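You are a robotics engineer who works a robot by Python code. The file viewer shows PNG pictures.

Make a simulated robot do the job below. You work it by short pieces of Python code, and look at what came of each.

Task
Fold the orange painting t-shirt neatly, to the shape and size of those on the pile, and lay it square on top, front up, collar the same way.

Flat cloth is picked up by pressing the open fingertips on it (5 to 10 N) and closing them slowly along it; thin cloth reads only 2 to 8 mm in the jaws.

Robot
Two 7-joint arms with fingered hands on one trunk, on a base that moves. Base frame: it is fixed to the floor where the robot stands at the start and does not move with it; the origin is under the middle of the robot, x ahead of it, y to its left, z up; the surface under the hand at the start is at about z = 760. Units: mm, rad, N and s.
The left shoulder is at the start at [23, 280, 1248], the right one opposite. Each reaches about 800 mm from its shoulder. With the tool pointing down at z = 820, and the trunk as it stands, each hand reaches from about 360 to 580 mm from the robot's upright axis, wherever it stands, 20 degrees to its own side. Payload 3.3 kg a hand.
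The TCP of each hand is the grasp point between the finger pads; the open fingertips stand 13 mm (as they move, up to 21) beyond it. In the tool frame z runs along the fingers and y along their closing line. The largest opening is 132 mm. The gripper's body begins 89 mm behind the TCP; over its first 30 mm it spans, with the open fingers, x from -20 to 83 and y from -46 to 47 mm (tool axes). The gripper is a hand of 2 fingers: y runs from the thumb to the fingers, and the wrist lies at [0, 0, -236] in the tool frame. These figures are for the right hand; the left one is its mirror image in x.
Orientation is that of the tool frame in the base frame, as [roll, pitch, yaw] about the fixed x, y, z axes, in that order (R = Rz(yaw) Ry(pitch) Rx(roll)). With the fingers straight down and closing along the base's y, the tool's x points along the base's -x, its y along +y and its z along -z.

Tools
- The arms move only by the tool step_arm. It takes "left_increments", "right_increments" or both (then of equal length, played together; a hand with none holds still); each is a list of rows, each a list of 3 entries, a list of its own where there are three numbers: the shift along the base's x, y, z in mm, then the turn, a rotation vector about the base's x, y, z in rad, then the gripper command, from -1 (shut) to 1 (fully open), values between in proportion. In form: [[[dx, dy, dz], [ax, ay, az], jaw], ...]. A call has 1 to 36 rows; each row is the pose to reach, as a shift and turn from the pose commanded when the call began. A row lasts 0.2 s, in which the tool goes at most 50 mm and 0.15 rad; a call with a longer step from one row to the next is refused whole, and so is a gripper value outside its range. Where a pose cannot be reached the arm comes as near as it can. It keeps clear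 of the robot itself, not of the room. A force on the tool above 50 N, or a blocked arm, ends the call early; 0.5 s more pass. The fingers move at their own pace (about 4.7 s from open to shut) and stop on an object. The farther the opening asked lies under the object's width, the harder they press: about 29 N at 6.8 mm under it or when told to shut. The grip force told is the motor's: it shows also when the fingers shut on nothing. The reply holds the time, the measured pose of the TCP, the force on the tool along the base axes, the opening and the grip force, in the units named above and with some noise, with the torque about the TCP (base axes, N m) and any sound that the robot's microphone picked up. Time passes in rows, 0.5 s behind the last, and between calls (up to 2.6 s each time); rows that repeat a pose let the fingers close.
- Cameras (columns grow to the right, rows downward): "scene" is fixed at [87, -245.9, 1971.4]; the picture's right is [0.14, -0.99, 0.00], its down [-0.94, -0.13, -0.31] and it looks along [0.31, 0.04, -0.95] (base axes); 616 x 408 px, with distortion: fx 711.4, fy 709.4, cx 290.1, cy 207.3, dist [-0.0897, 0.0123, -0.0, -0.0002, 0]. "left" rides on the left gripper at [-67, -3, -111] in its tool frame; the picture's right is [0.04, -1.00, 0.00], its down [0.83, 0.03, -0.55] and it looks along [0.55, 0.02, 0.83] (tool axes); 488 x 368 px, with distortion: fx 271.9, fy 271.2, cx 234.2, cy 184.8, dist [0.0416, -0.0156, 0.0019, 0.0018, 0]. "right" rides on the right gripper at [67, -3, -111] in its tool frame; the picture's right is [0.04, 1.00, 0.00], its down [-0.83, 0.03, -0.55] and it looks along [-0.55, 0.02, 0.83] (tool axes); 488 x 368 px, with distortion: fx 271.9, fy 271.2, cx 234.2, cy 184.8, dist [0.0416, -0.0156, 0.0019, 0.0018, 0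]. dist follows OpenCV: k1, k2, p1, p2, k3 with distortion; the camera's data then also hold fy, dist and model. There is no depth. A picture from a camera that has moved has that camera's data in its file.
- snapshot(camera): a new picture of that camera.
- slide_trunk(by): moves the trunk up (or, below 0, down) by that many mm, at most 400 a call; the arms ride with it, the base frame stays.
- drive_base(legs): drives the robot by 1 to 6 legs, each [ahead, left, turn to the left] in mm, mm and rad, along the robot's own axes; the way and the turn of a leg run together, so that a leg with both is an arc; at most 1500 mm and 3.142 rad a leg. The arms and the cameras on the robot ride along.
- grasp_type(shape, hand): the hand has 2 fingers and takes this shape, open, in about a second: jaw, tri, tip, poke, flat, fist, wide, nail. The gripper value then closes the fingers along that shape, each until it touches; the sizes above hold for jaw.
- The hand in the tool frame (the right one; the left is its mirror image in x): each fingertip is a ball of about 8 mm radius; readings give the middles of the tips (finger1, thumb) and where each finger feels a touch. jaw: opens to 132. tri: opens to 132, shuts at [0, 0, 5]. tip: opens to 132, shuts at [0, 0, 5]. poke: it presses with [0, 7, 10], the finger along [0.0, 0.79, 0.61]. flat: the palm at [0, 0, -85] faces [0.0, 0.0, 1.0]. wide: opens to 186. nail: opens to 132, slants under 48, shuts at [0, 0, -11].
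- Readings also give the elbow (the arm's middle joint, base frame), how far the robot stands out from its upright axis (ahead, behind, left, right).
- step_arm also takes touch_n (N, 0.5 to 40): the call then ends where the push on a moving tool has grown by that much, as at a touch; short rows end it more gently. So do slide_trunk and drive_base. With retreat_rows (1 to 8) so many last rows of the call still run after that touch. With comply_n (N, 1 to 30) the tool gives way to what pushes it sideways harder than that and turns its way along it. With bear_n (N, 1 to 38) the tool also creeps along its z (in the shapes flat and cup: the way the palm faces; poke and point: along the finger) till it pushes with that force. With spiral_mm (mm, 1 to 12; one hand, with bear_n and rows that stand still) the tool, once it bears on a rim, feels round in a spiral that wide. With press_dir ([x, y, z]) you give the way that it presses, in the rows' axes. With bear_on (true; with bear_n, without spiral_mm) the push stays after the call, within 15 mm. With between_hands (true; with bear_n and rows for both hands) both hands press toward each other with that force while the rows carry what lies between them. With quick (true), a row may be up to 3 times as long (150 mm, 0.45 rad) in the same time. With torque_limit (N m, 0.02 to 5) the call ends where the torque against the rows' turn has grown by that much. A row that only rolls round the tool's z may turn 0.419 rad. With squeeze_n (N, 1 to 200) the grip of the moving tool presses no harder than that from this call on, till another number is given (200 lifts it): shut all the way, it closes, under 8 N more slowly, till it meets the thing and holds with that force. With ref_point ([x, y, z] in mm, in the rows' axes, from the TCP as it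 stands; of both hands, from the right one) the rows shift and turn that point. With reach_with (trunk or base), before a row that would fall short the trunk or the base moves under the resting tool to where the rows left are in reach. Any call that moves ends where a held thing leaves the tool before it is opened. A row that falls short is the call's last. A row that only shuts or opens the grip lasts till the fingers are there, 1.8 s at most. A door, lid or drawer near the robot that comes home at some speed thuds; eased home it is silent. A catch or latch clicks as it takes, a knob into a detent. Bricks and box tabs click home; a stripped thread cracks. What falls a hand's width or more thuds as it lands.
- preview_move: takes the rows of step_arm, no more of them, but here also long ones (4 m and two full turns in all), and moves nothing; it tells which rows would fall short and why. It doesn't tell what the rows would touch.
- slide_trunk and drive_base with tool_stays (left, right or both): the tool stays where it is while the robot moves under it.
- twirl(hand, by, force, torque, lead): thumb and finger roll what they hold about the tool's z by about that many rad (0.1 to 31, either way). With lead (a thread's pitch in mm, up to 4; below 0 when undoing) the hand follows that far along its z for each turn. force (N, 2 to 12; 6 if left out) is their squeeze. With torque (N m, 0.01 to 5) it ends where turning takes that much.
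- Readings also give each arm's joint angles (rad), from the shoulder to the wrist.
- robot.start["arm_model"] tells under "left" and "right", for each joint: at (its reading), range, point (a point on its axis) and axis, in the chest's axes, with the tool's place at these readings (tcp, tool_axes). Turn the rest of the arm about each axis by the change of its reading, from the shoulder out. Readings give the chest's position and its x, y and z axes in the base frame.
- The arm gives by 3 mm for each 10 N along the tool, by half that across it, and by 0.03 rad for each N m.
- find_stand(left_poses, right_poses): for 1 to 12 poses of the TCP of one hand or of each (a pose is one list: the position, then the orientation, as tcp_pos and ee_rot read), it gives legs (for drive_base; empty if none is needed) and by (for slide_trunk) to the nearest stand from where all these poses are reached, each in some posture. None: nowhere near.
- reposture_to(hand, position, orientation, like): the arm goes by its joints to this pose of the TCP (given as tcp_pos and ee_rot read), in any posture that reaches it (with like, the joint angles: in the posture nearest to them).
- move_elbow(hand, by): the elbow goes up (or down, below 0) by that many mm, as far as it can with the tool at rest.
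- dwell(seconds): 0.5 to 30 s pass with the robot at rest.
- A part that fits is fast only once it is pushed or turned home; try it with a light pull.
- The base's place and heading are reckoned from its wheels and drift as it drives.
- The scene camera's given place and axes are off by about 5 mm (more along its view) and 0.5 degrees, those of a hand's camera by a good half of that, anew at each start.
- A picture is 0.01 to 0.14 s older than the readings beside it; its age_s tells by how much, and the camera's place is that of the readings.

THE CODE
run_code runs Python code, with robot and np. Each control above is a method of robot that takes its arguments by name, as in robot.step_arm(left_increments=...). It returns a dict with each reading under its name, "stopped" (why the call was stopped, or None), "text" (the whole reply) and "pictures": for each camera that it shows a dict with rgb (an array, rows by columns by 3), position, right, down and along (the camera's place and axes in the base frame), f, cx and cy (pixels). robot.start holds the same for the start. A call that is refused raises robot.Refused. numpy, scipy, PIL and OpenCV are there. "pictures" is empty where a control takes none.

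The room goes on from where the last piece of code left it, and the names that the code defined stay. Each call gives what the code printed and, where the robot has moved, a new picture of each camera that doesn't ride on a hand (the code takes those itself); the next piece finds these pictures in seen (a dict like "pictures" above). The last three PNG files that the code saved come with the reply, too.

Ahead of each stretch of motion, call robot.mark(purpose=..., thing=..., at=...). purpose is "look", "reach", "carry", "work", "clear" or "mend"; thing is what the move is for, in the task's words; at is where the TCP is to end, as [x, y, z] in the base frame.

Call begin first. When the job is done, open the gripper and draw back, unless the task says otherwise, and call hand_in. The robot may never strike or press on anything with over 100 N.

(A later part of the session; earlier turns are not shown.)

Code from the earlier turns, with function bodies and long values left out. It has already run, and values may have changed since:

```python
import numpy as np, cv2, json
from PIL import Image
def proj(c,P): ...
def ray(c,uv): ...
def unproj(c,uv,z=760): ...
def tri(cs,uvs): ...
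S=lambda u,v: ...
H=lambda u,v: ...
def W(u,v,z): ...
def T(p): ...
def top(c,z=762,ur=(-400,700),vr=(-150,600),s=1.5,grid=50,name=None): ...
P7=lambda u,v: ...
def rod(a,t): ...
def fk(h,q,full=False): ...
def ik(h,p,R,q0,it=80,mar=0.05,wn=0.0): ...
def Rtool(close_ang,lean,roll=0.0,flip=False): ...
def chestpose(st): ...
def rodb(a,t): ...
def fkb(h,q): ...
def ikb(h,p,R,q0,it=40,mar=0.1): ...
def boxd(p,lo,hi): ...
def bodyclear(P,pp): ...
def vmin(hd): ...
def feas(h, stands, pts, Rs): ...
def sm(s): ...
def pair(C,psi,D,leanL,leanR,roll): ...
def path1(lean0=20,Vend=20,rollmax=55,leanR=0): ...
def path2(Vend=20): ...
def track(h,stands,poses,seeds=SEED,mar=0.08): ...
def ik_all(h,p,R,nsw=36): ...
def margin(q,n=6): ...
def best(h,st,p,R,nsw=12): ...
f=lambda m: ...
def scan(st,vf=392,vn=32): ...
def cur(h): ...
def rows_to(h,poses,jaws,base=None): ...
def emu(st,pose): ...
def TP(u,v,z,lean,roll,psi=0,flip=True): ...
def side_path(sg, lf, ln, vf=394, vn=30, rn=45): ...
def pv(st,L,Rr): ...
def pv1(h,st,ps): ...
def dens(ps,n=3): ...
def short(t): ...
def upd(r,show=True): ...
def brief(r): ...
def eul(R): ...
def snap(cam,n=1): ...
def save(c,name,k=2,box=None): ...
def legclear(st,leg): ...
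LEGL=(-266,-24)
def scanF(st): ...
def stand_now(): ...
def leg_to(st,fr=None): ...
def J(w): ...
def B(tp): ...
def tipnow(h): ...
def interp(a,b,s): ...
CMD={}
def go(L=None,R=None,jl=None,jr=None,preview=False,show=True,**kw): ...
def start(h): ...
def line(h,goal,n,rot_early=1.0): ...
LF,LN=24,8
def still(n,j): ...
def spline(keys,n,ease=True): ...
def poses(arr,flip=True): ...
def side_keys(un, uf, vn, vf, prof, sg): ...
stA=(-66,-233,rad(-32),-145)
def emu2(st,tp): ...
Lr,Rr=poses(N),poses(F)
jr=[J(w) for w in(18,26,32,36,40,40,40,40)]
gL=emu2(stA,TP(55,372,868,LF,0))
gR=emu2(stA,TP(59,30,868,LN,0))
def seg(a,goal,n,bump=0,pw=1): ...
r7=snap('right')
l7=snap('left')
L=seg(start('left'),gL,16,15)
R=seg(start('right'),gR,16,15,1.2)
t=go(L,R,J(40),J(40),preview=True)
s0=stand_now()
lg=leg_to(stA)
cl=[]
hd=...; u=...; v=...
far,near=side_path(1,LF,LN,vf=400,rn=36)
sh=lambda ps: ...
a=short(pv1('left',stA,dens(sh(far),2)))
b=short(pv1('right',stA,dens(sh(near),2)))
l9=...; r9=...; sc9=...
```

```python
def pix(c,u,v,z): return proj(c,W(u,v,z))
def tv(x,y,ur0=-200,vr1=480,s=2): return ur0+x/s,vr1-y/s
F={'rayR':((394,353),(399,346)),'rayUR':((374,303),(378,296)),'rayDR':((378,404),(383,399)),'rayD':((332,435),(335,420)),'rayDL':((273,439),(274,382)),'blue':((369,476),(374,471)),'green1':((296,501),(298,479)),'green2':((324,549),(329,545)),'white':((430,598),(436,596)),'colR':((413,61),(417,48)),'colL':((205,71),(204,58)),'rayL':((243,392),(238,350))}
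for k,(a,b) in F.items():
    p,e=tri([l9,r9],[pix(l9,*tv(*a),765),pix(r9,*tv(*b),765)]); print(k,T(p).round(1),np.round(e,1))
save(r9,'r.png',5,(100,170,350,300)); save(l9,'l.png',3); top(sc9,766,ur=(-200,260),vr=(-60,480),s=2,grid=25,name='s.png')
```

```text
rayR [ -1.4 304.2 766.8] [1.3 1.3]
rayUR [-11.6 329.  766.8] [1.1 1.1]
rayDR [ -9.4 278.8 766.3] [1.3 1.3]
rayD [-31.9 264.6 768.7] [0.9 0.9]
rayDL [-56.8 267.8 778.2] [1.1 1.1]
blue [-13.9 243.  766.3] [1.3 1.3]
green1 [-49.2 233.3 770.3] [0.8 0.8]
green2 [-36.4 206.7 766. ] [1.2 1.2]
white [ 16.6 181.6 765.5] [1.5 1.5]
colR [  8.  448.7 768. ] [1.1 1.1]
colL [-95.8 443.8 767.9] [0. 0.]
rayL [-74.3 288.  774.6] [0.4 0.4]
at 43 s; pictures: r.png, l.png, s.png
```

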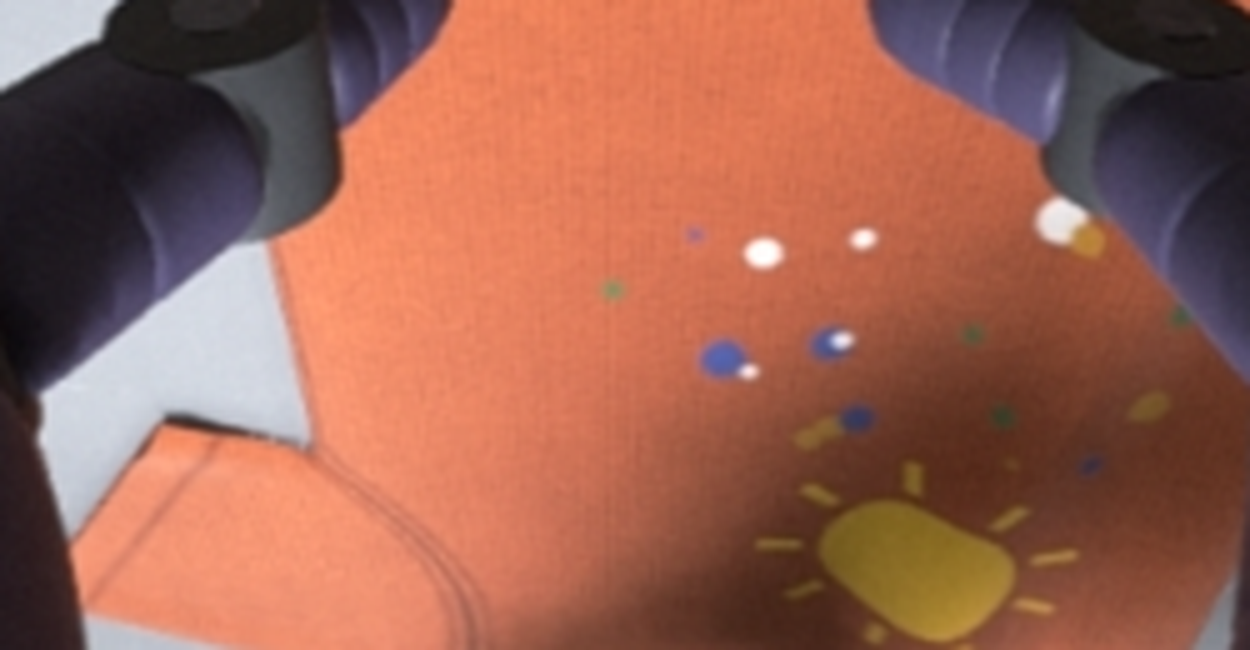

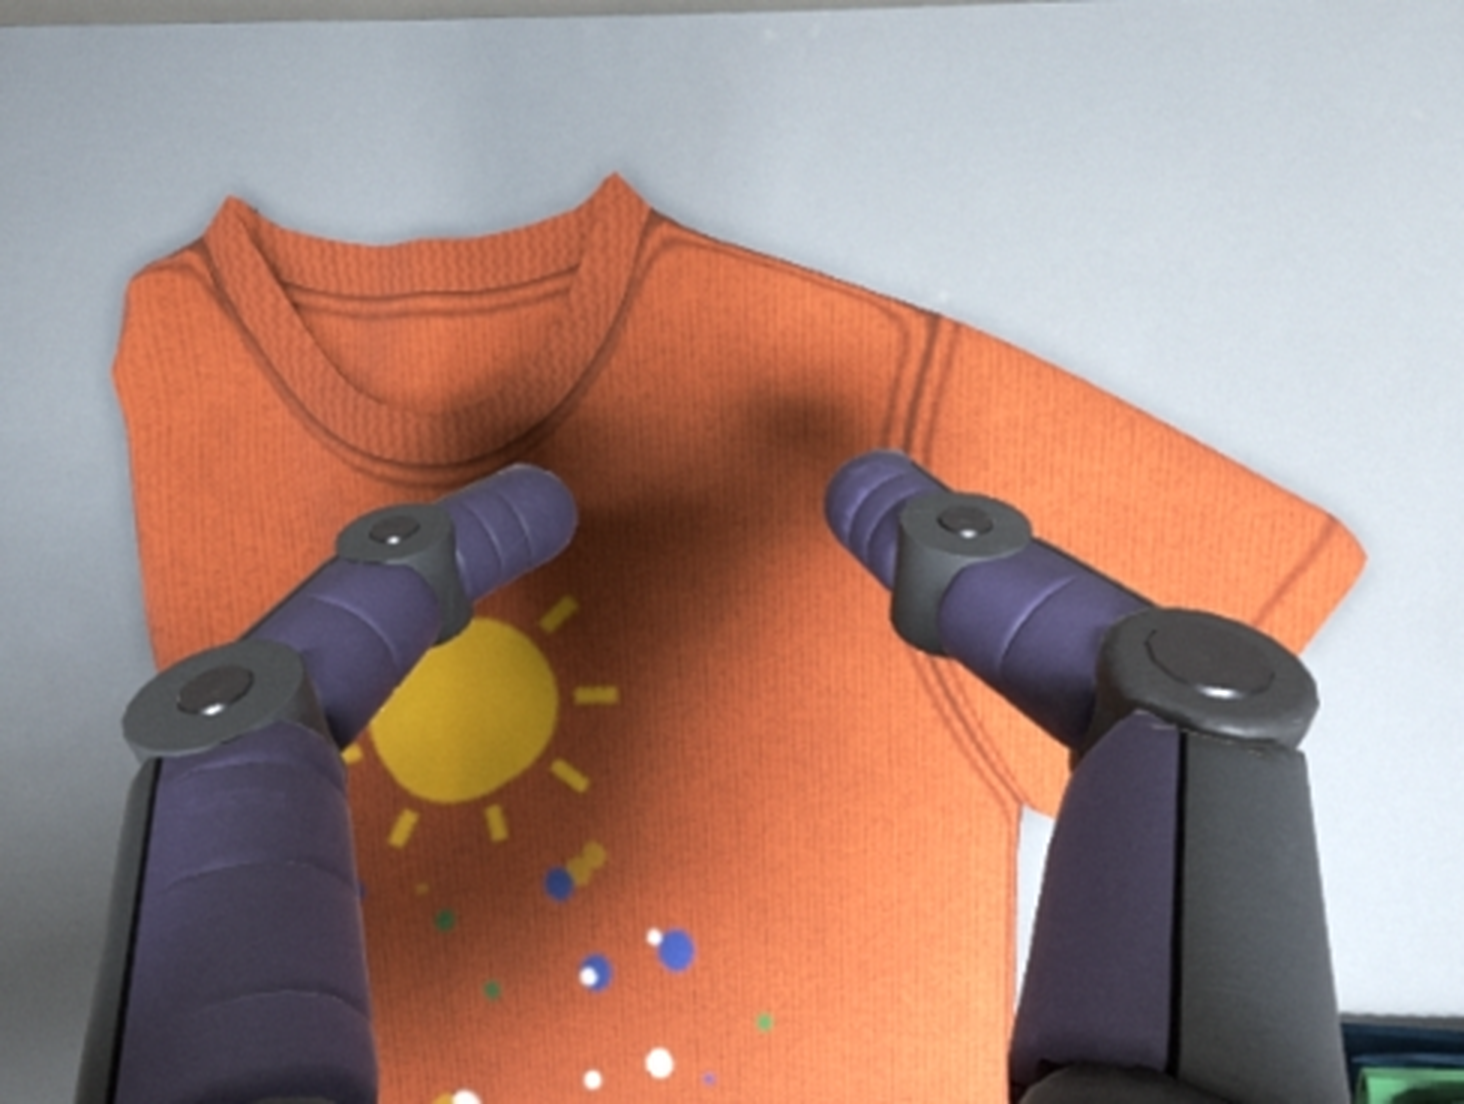

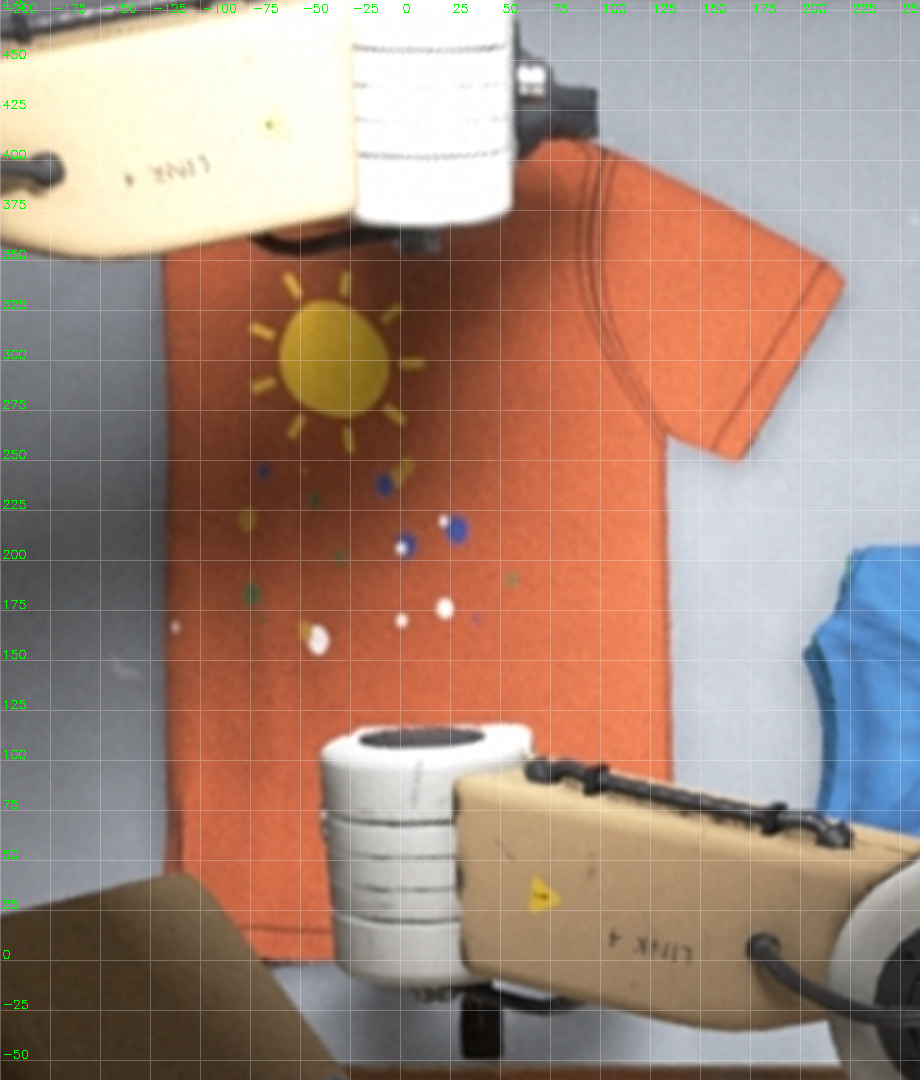

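```python
PSI=1.5
gL=B(TP(50,399,778,LF,0,PSI)); gR=B(TP(58,33,778,LN,0,PSI))
L=line('left',gL,9); R=line('right',gR,9)
t=go(L,R,J(40),J(40),preview=True); print(t)
if 'every row' in t:
    robot.mark(purpose='reach',thing='orange t-shirt',at=B(TP(50,399,770,LF,0))[0].tolist())
    r=go(L,R,J(40),J(40)); print(tipnow('left'),tipnow('right'))
    r3=snap('right'); l3=snap('left')
    a=top(l3,764,ur=(-60,160),vr=(330,480),s=3,grid=25); b=top(r3,764,ur=(-60,160),vr=(-30,120),s=3,grid=25); Image.fromarray(np.vstack([a,b])).save('t.png')
    save(r3,'r.png')
```

```text
every row is in reach
t 45.8 stopped: None
  left uvz [ 50.1 397.3 782.4] F [0.0, -0.1, 0.0] w 38.7 gf 0.1 q [1.75, -0.07, -2.29, 0.76, -1.07, 0.18, -1.65]
  right uvz [ 57.7  32.3 782.7] F [0.0, -0.3, 0.3] w 38.7 gf 0.1 q [1.93, -0.27, -1.91, 1.81, -1.1, 0.04, 1.53]
   {'left_fingertips': [[-0.2, 27.8, 4.4], [0.8, -28.6, 4.6]], 'right_fingertips': [[0.3, 27.9, 5.0], [0.8, -28.3, 5.6]], "left joints allow a turn about the tool's z of": [1.571, -6.283], "right joints allow a turn about the tool's z of": [1.571, 0.0], 'trunk travel left (down, up)': [-383.0, 378.0], 'robot x, y, heading': [141.6, -47.1, -0.921], 'chest position': [149.4, -62.6, 1101.1]}
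[ 49.99372598 399.31223476 777.82846524] [ 57.66854441  32.97783639 777.74754077]
at 46 s; pictures: scene, t.png, r.png
```

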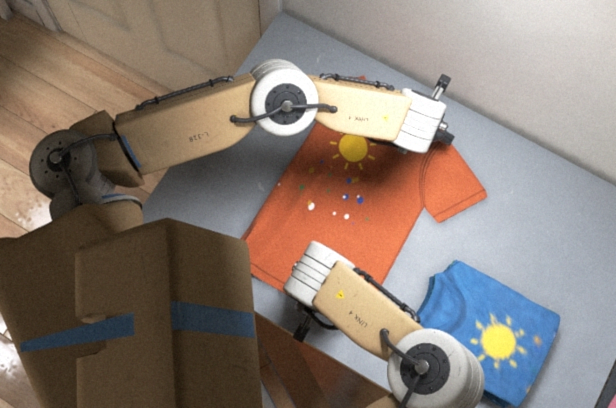

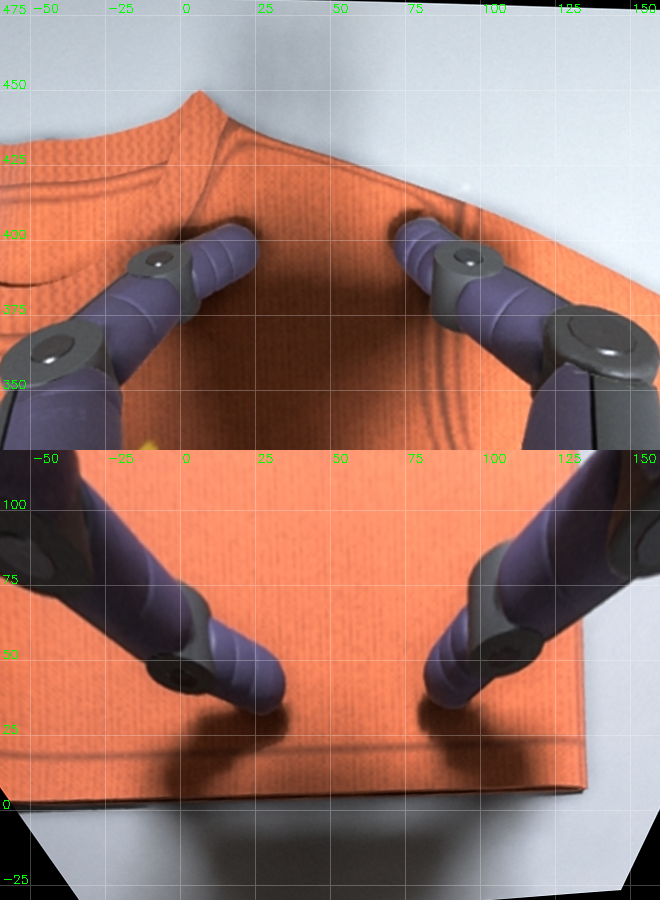

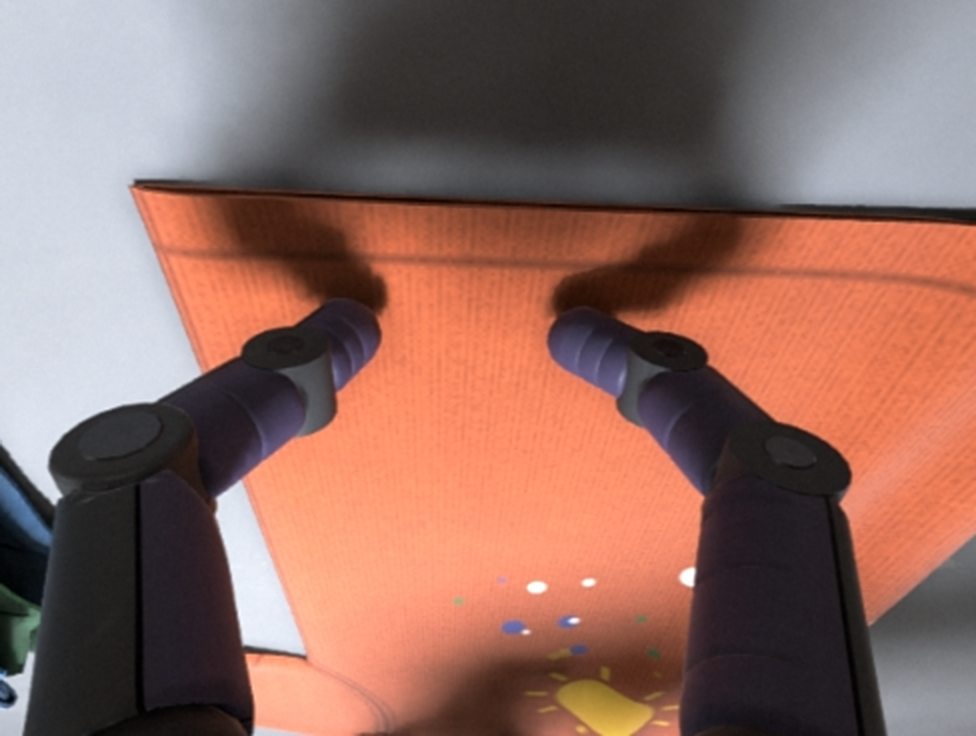

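```python
robot.mark(purpose='work',thing='orange t-shirt',at=B(TP(50,399,770,LF,0))[0].tolist())
rows=[[[0,0,-z],[0,0,0],J(40)] for z in(3,5,5,5,5,5)]+[[[0,0,-5],[0,0,0],j] for j in [J(w) for w in np.linspace(36,0,10)]+[-1]]
r=upd(robot.step_arm(left_increments=rows,right_increments=rows,bear_n=7,press_dir=[0,0,-1])); CMD.clear()
print(tipnow('left'),tipnow('right'))
r4=snap('right'); l4=snap('left'); save(r4,'r.png'); save(l4,'l.png'); sc10=snap('scene',3); top(sc10,766,ur=(-200,260),vr=(-60,480),s=2,grid=25,name='s.png')
```

```text
t 52.5 stopped: None
  left uvz [ 50.3 397.  773. ] F [-0.7, 0.6, 6.8] w 10.8 gf 29.2 q [1.73, -0.08, -2.3, 0.74, -1.05, 0.17, -1.65]
  right uvz [ 58.3  32.4 773. ] F [0.5, -0.8, 5.3] w 13.3 gf 29.0 q [1.9, -0.28, -1.93, 1.8, -1.09, 0.02, 1.52]
   {'left_mean force': [-0.53, 0.3, 6.82], 'left_fingertips': [[-0.1, 7.4, 1.8], [0.1, -9.5, 2.4]], 'left_touch': [None, [5.7, -9.7, 12.4]], 'right_mean force': [-0.03, -0.31, 6.62], 'right_fingertips': [[0.0, 7.1, 2.1], [-0.5, -9.4, 2.2]], "left joints allow a turn about the tool's z of": [1.571, -6.283], "right joints allow a turn about the tool's z of": [1.571, 0.0], 'trunk travel left (down, up)': [-383.0, 378.0], 'robot x, y, heading': [141.6, -47.1, -0.921], 'chest position': [148.4, -61.9, 1101.2]}
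[ 50.24313165 398.99184838 768.43251916] [ 58.26986566  33.12938849 768.04895197]
at 52 s; pictures: scene, r.png, l.png, s.png
```

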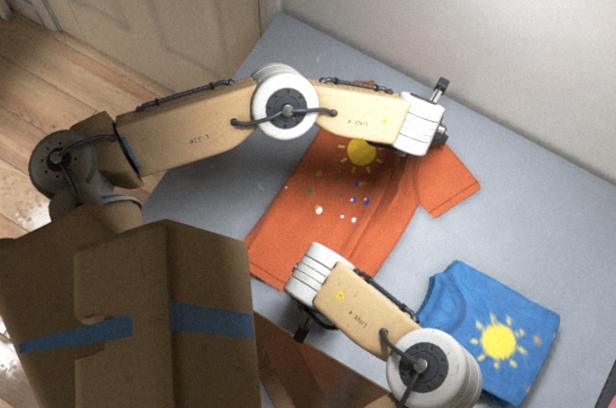

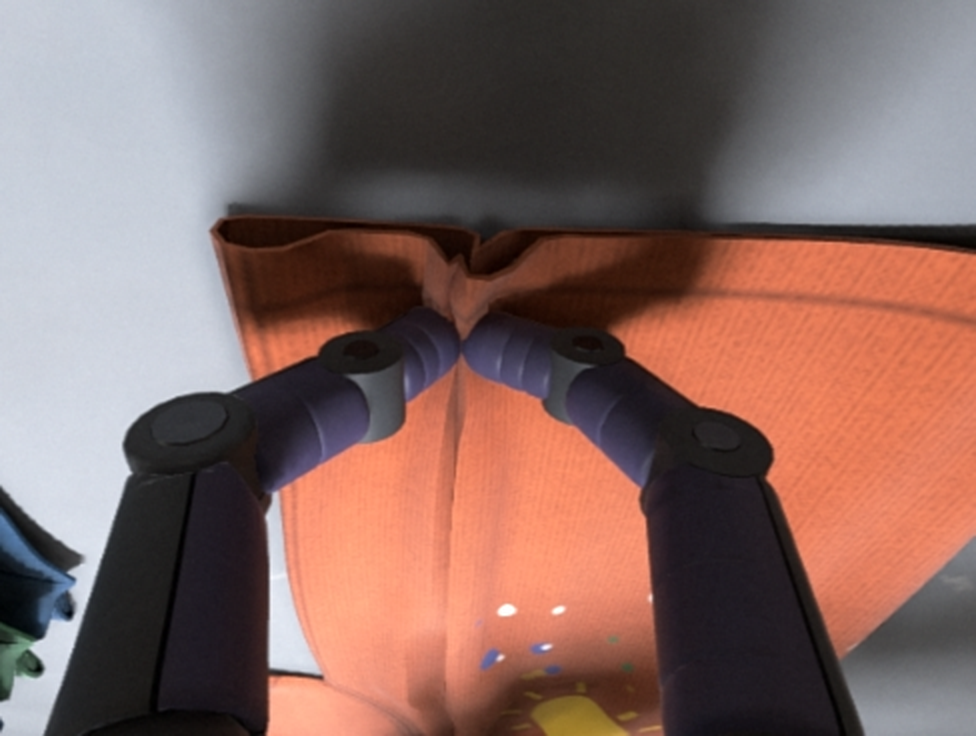

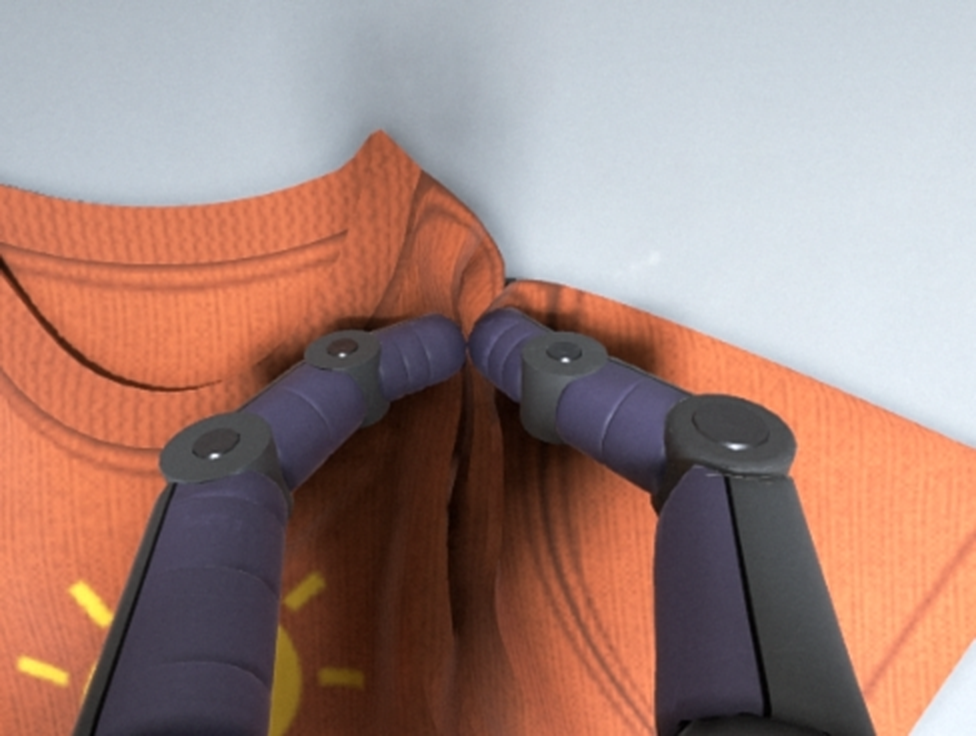

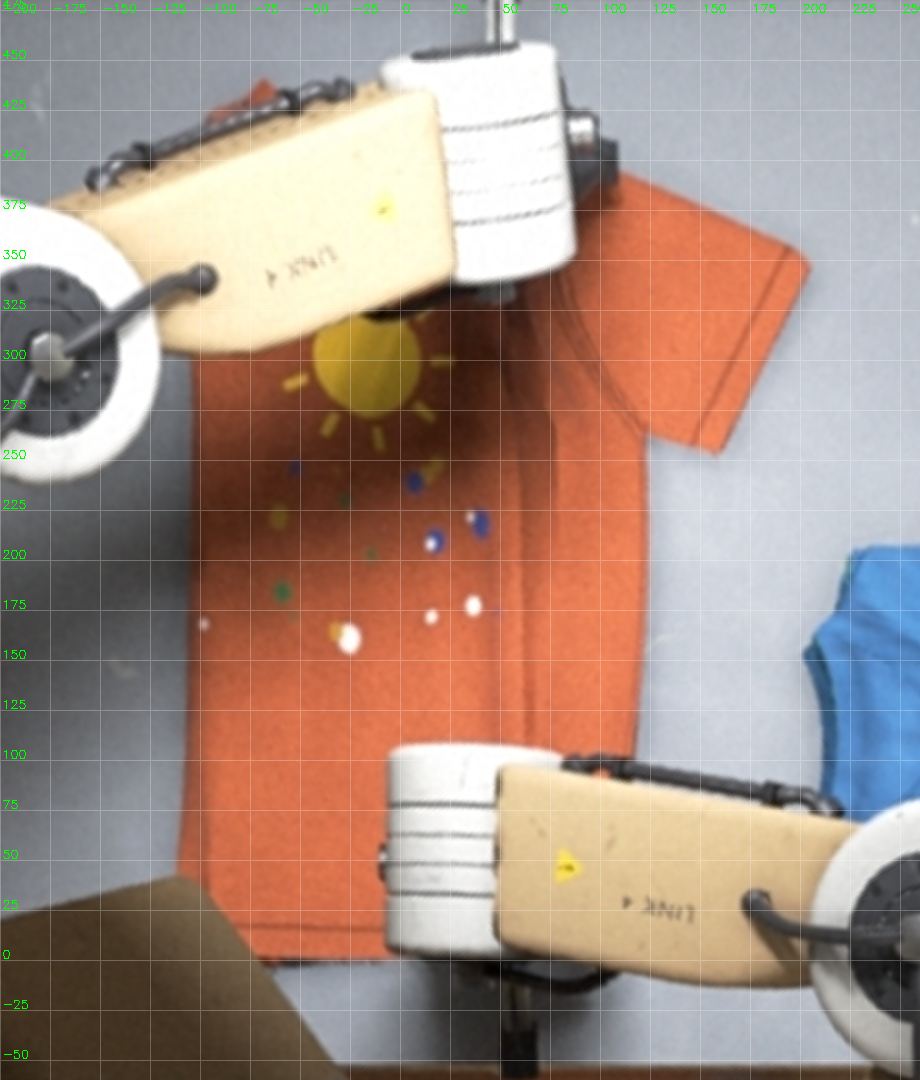

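```python
def side_keys2(prof,un=58.3,uf=50.2,vn=33.1,vf=399):
    N=[(un-a,vn-e/2-a*.025,z,LN,-rn,PSI) for a,z,rn,rf,e in prof]; F=[(uf-a,vf+e/2-a*.025,z,LF,-rf,PSI) for a,z,rn,rf,e in prof]
    return N,F
up=[(0,769,0,0,0),(12,808,4,0,4),(55,873,18,0,6),(108,915,30,0,6),(160,940,36,0,6)]
dn=[(160,940,36,0,6),(155,915,36,0,6),(115,890,36,0,6),(75,822,33,0,6),(40,808,30,0,6),(-10,778,20,0,5)]
N,F=side_keys2(up); Ru,Lu=poses(spline(N,16)),poses(spline(F,16))
N,F=side_keys2(dn); Rd_,Ld=poses(spline(N,18)),poses(spline(F,18))
t=go(Lu+Ld,Ru+Rd_,-1,-1,preview=True); print(t)
if 'every row' in t:
    robot.mark(purpose='work',thing='orange t-shirt',at=Lu[-1][0].tolist())
    r=go(Lu,Ru,-1,-1); print(tipnow('left'),tipnow('right'))
    r5=snap('right'); l5=snap('left'); save(r5,'r.png'); save(l5,'l.png'); sc11=snap('scene',4); save(sc11,'s.png',5,(200,30,460,320))
```

```text
every row is in reach
t 56.8 stopped: None
  left uvz [-110.2  395.9  940.5] F [-0.8, 0.3, -0.4] w 5.6 gf 13.1 q [2.26, 0.53, -2.15, 1.56, -1.31, 0.12, -1.65]
  right uvz [-99.   25.7 941.2] F [1.1, -0.6, -0.4] w 11.6 gf 29.0 q [1.92, -0.12, -1.5, 1.83, -0.87, 0.21, 1.55]
   {'left_fingertips': [[0.3, 7.8, 3.5], [-0.5, -9.0, 3.1]], 'right_fingertips': [[0.0, 7.1, 2.1], [-0.5, -9.4, 2.2]], "left joints allow a turn about the tool's z of": [1.396, -4.712], "right joints allow a turn about the tool's z of": [1.571, -4.887], 'trunk travel left (down, up)': [-383.0, 378.0], 'robot x, y, heading': [141.7, -47.1, -0.921], 'chest position': [149.9, -61.8, 1100.9]}
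[-110.20930593  397.96740603  935.92846524] [-101.96757868   26.1717035   937.20073511]
at 57 s; pictures: scene, r.png, l.png, s.png
```

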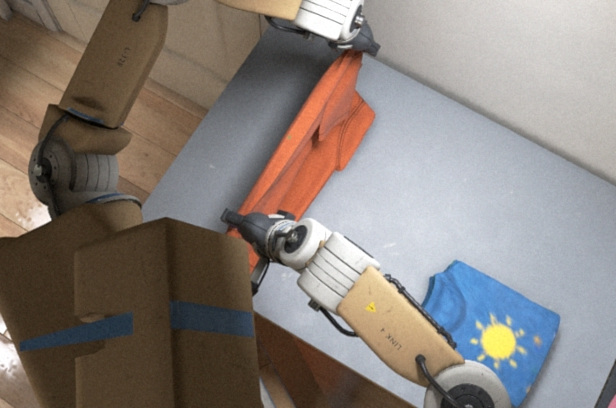

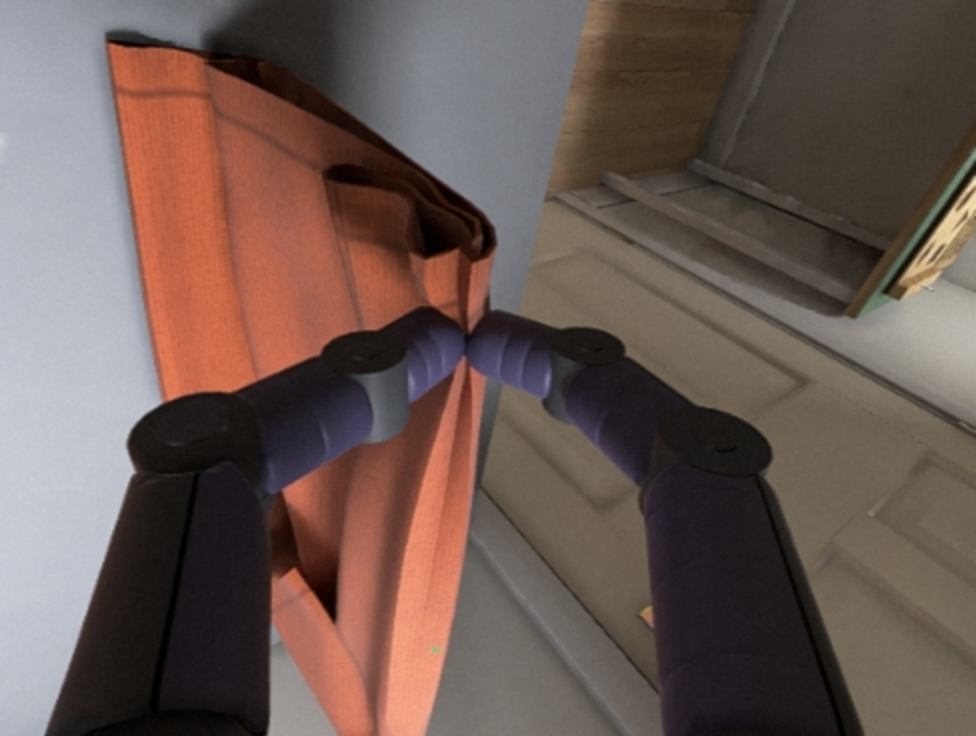

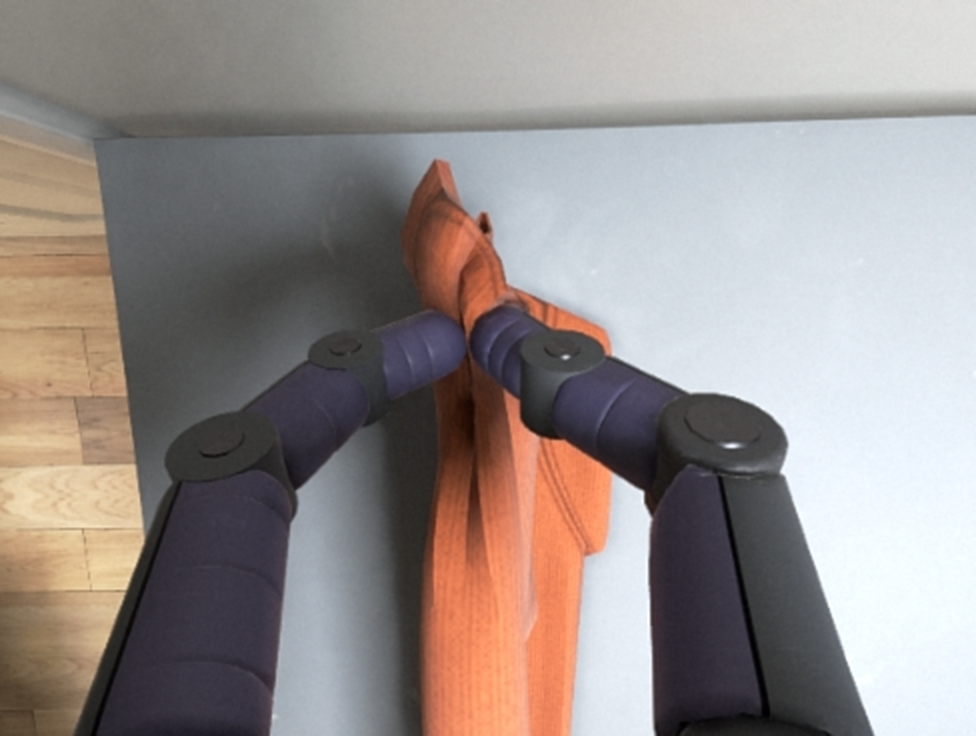

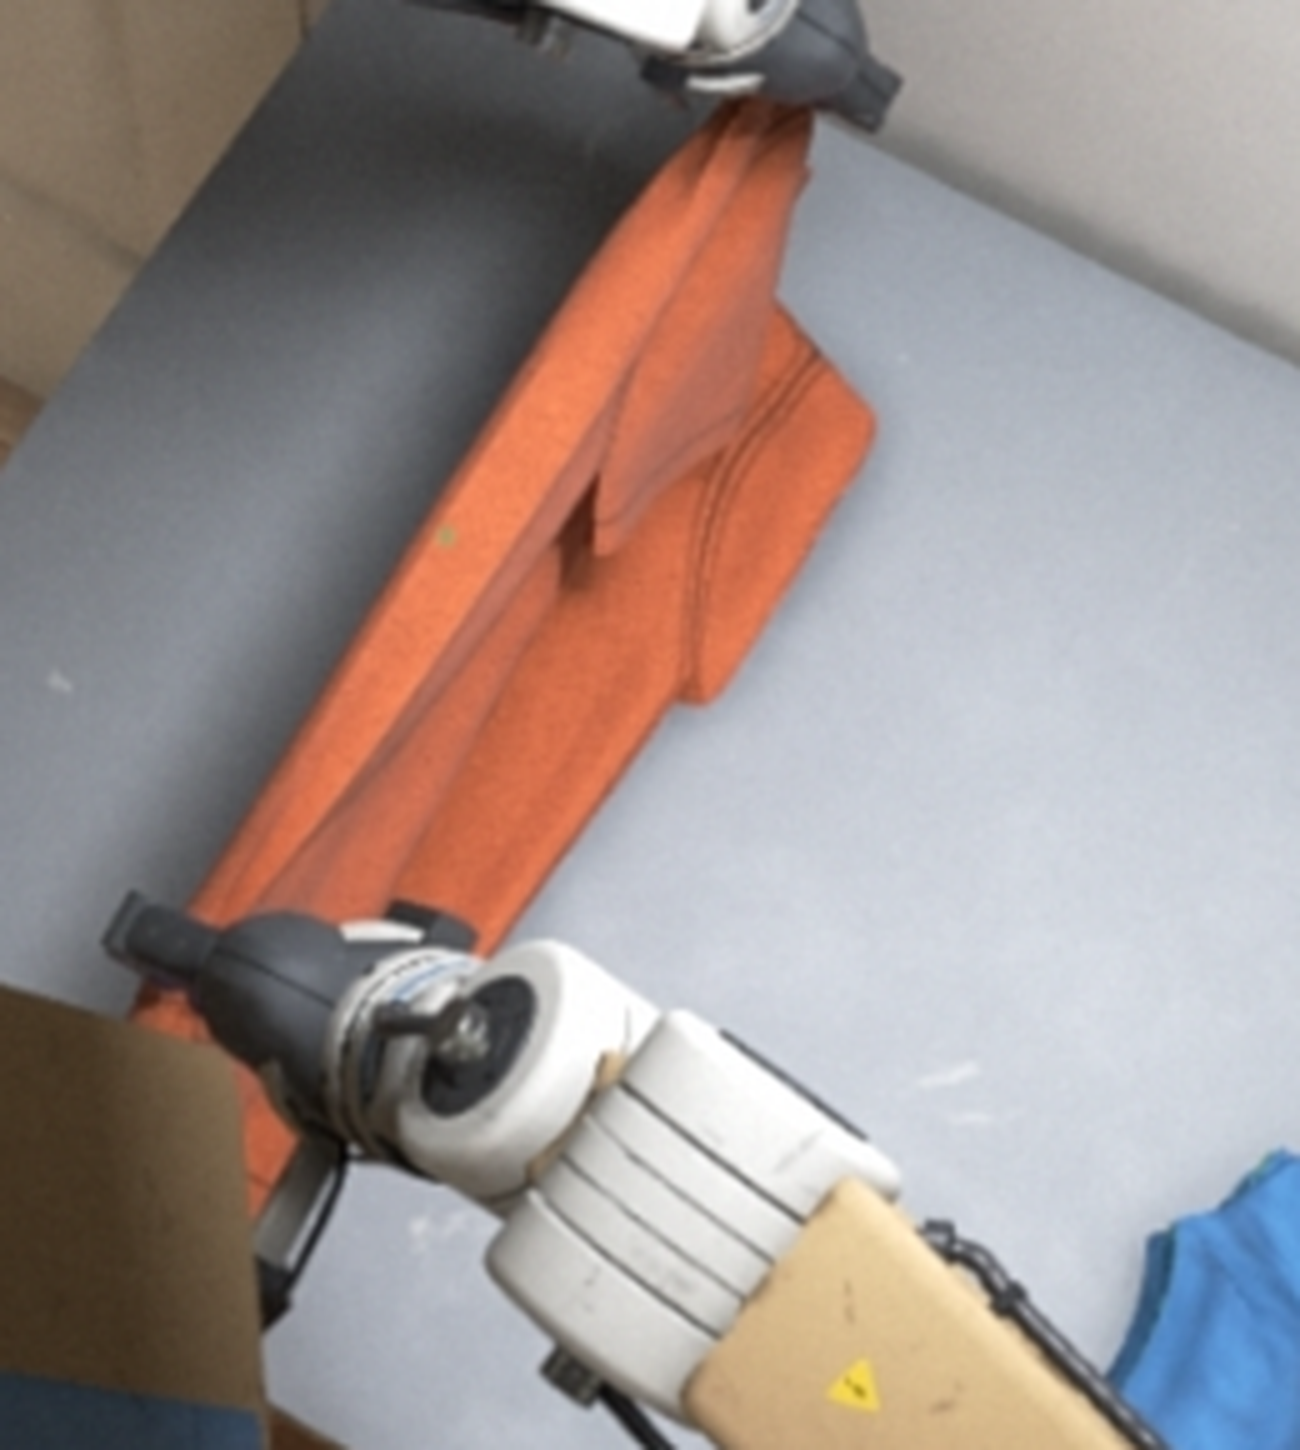

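```python
S5=lambda x,y:(200+(x+.5)/5-.5,30+(y+.5)/5-.5)
for z in(775,790,805,820,840):
    print(z,'tip',T(unproj(sc11,[S5(745,440)],z)).round().tolist(),'low corner',T(unproj(sc11,[S5(602,553)],z)).round().tolist(),'r cam low corner',T(unproj(r5,[H(293,570)],z)).round().tolist())
print('roll',T(unproj(sc11,[S5(876,425),S5(712,700),S5(672,705),S5(490,950)],770)).round().tolist())
print('roll lcam',T(unproj(l5,[H(610,335),H(605,548),H(583,557),H(572,730)],770)).round().tolist())
print('hem flap rcam',T(unproj(r5,[H(108,42),H(207,58),H(163,395)],766)).round().tolist())
for z in(860,875,890): print(z,T(unproj(r5,[H(327,175)],z)).round().tolist())
save(r5,'r.png',6,(80,10,270,190)); save(l5,'l.png',6,(170,60,330,300))
```

```text
775 tip [[-67.0, 343.0, 775.0]] low corner [[-90.0, 276.0, 775.0]] r cam low corner [[-102.0, 368.0, 775.0]]
790 tip [[-65.0, 336.0, 790.0]] low corner [[-87.0, 270.0, 790.0]] r cam low corner [[-98.0, 342.0, 790.0]]
805 tip [[-62.0, 329.0, 805.0]] low corner [[-84.0, 264.0, 805.0]] r cam low corner [[-93.0, 316.0, 805.0]]
820 tip [[-60.0, 322.0, 820.0]] low corner [[-81.0, 258.0, 820.0]] r cam low corner [[-89.0, 291.0, 820.0]]
840 tip [[-56.0, 313.0, 840.0]] low corner [[-78.0, 250.0, 840.0]] r cam low corner [[-83.0, 257.0, 840.0]]
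roll [[-29.0, 376.0, 770.0], [-27.0, 248.0, 770.0], [-39.0, 239.0, 770.0], [-48.0, 125.0, 770.0]]
roll lcam [[-37.0, 380.0, 770.0], [-37.0, 256.0, 770.0], [-49.0, 250.0, 770.0], [-54.0, 137.0, 770.0]]
hem flap rcam [[-63.0, -0.0, 766.0], [-95.0, 4.0, 766.0], [-49.0, 163.0, 766.0]]
860 [[-101.0, 15.0, 860.0]]
875 [[-94.0, 9.0, 875.0]]
890 [[-87.0, 3.0, 890.0]]
at 57 s; pictures: r.png, l.png
```

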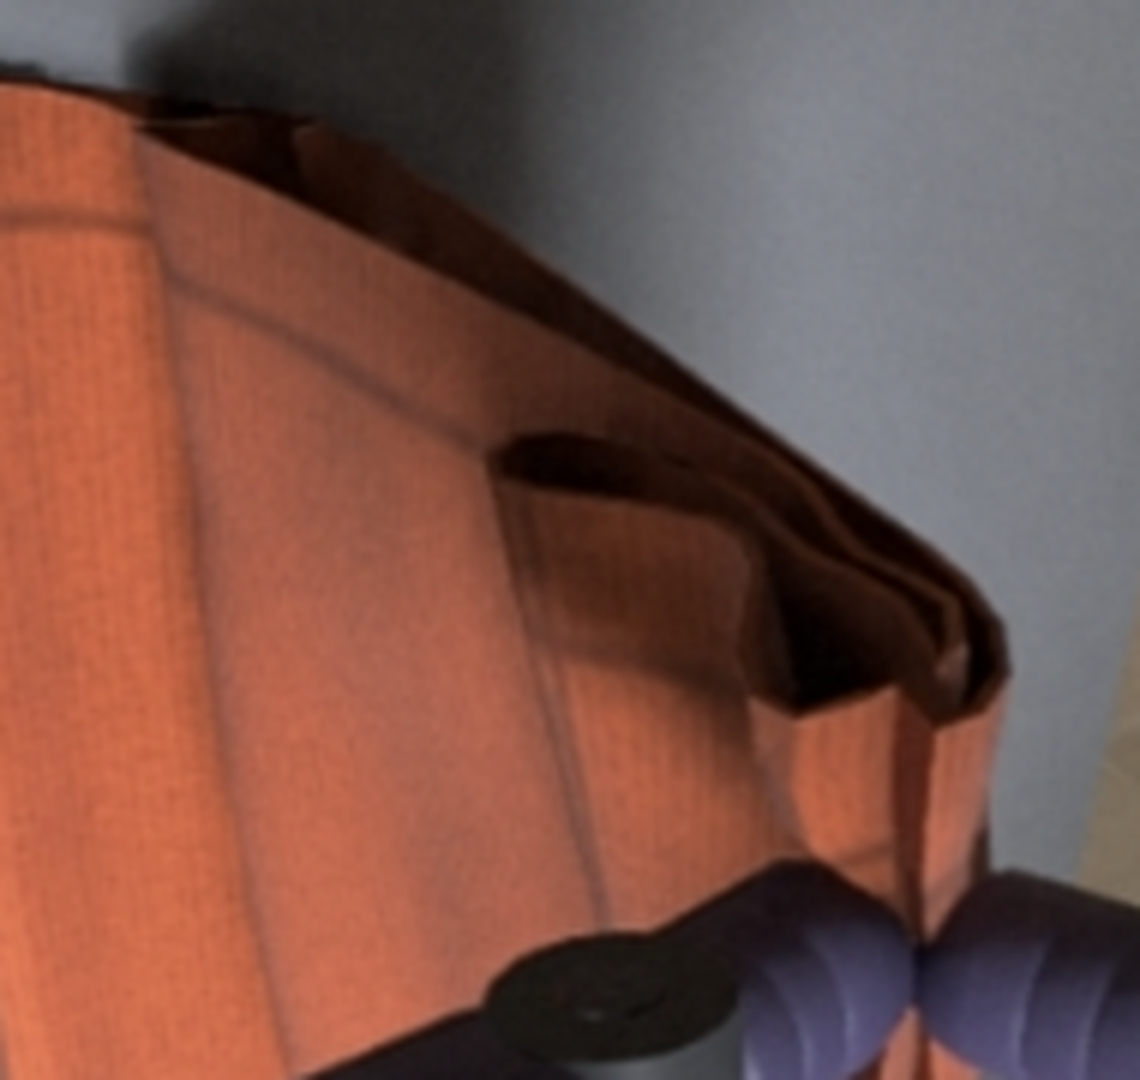

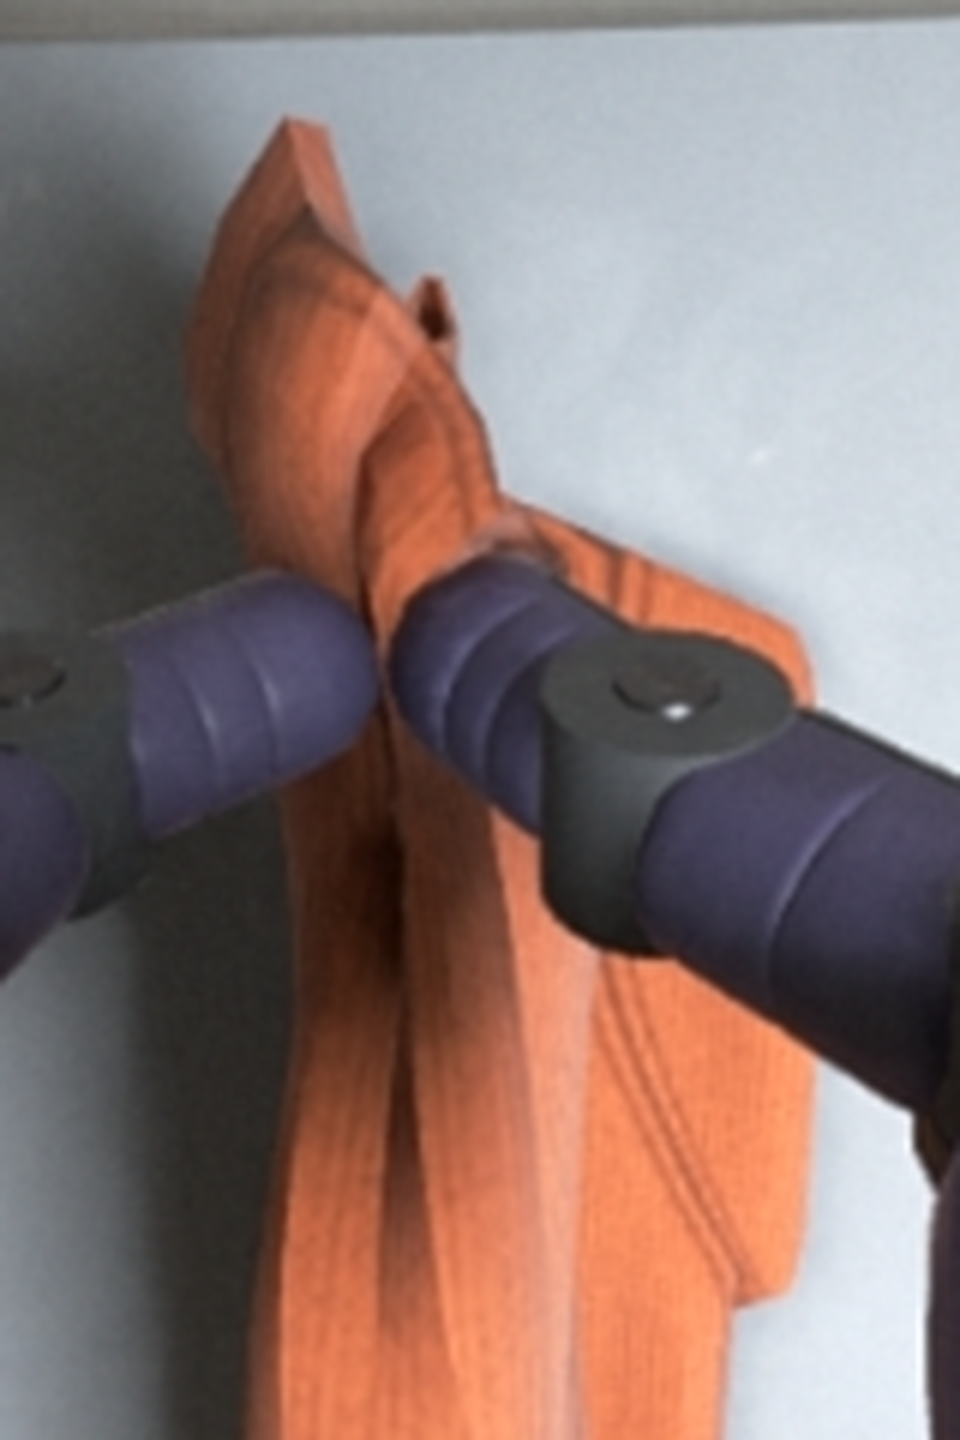

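```python
dn=[(160,940,36,0,6),(183,927,36,0,5),(184,913,36,0,4),(160,906,36,0,4),(126,898,36,0,4)]
N,F=side_keys2(dn); Rd_,Ld=poses(spline(N,12)),poses(spline(F,12))
t=go(Ld,Rd_,-1,-1,preview=True); print(t)
if 'every row' in t:
    robot.mark(purpose='work',thing='orange t-shirt',at=B(TP(55,400,776,LF,0))[0].tolist())
    r=go(Ld,Rd_,-1,-1); print(tipnow('left'),tipnow('right'))
    r5=snap('right'); l5=snap('left'); save(r5,'r.png'); save(l5,'l.png'); sc11=snap('scene',4); save(sc11,'s.png',5,(200,30,460,320))
```

```text
every row is in reach
t 60.2 stopped: None
  left uvz [-76.4 395.3 898.7] F [-0.3, 0.4, -0.5] w 5.5 gf 13.4 q [2.13, 0.44, -2.14, 1.49, -1.26, 0.06, -1.6]
  right uvz [-65.8  27.2 899.6] F [0.9, -0.4, -0.1] w 11.6 gf 29.1 q [1.84, -0.02, -1.6, 1.9, -0.82, 0.15, 1.45]
   {'left_fingertips': [[0.3, 7.8, 3.5], [-0.5, -9.0, 3.1]], 'right_fingertips': [[0.0, 7.1, 2.1], [-0.5, -9.4, 2.2]], "left joints allow a turn about the tool's z of": [1.571, -4.712], "right joints allow a turn about the tool's z of": [1.745, -4.712], 'trunk travel left (down, up)': [-383.0, 378.0], 'robot x, y, heading': [141.7, -47.1, -0.921], 'chest position': [149.6, -62.2, 1101.3]}
[-76.4177273  397.37097851 894.12846524] [-68.75971319  27.71776272 895.60659448]
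at 61 s; pictures: scene, r.png, l.png, s.png
```

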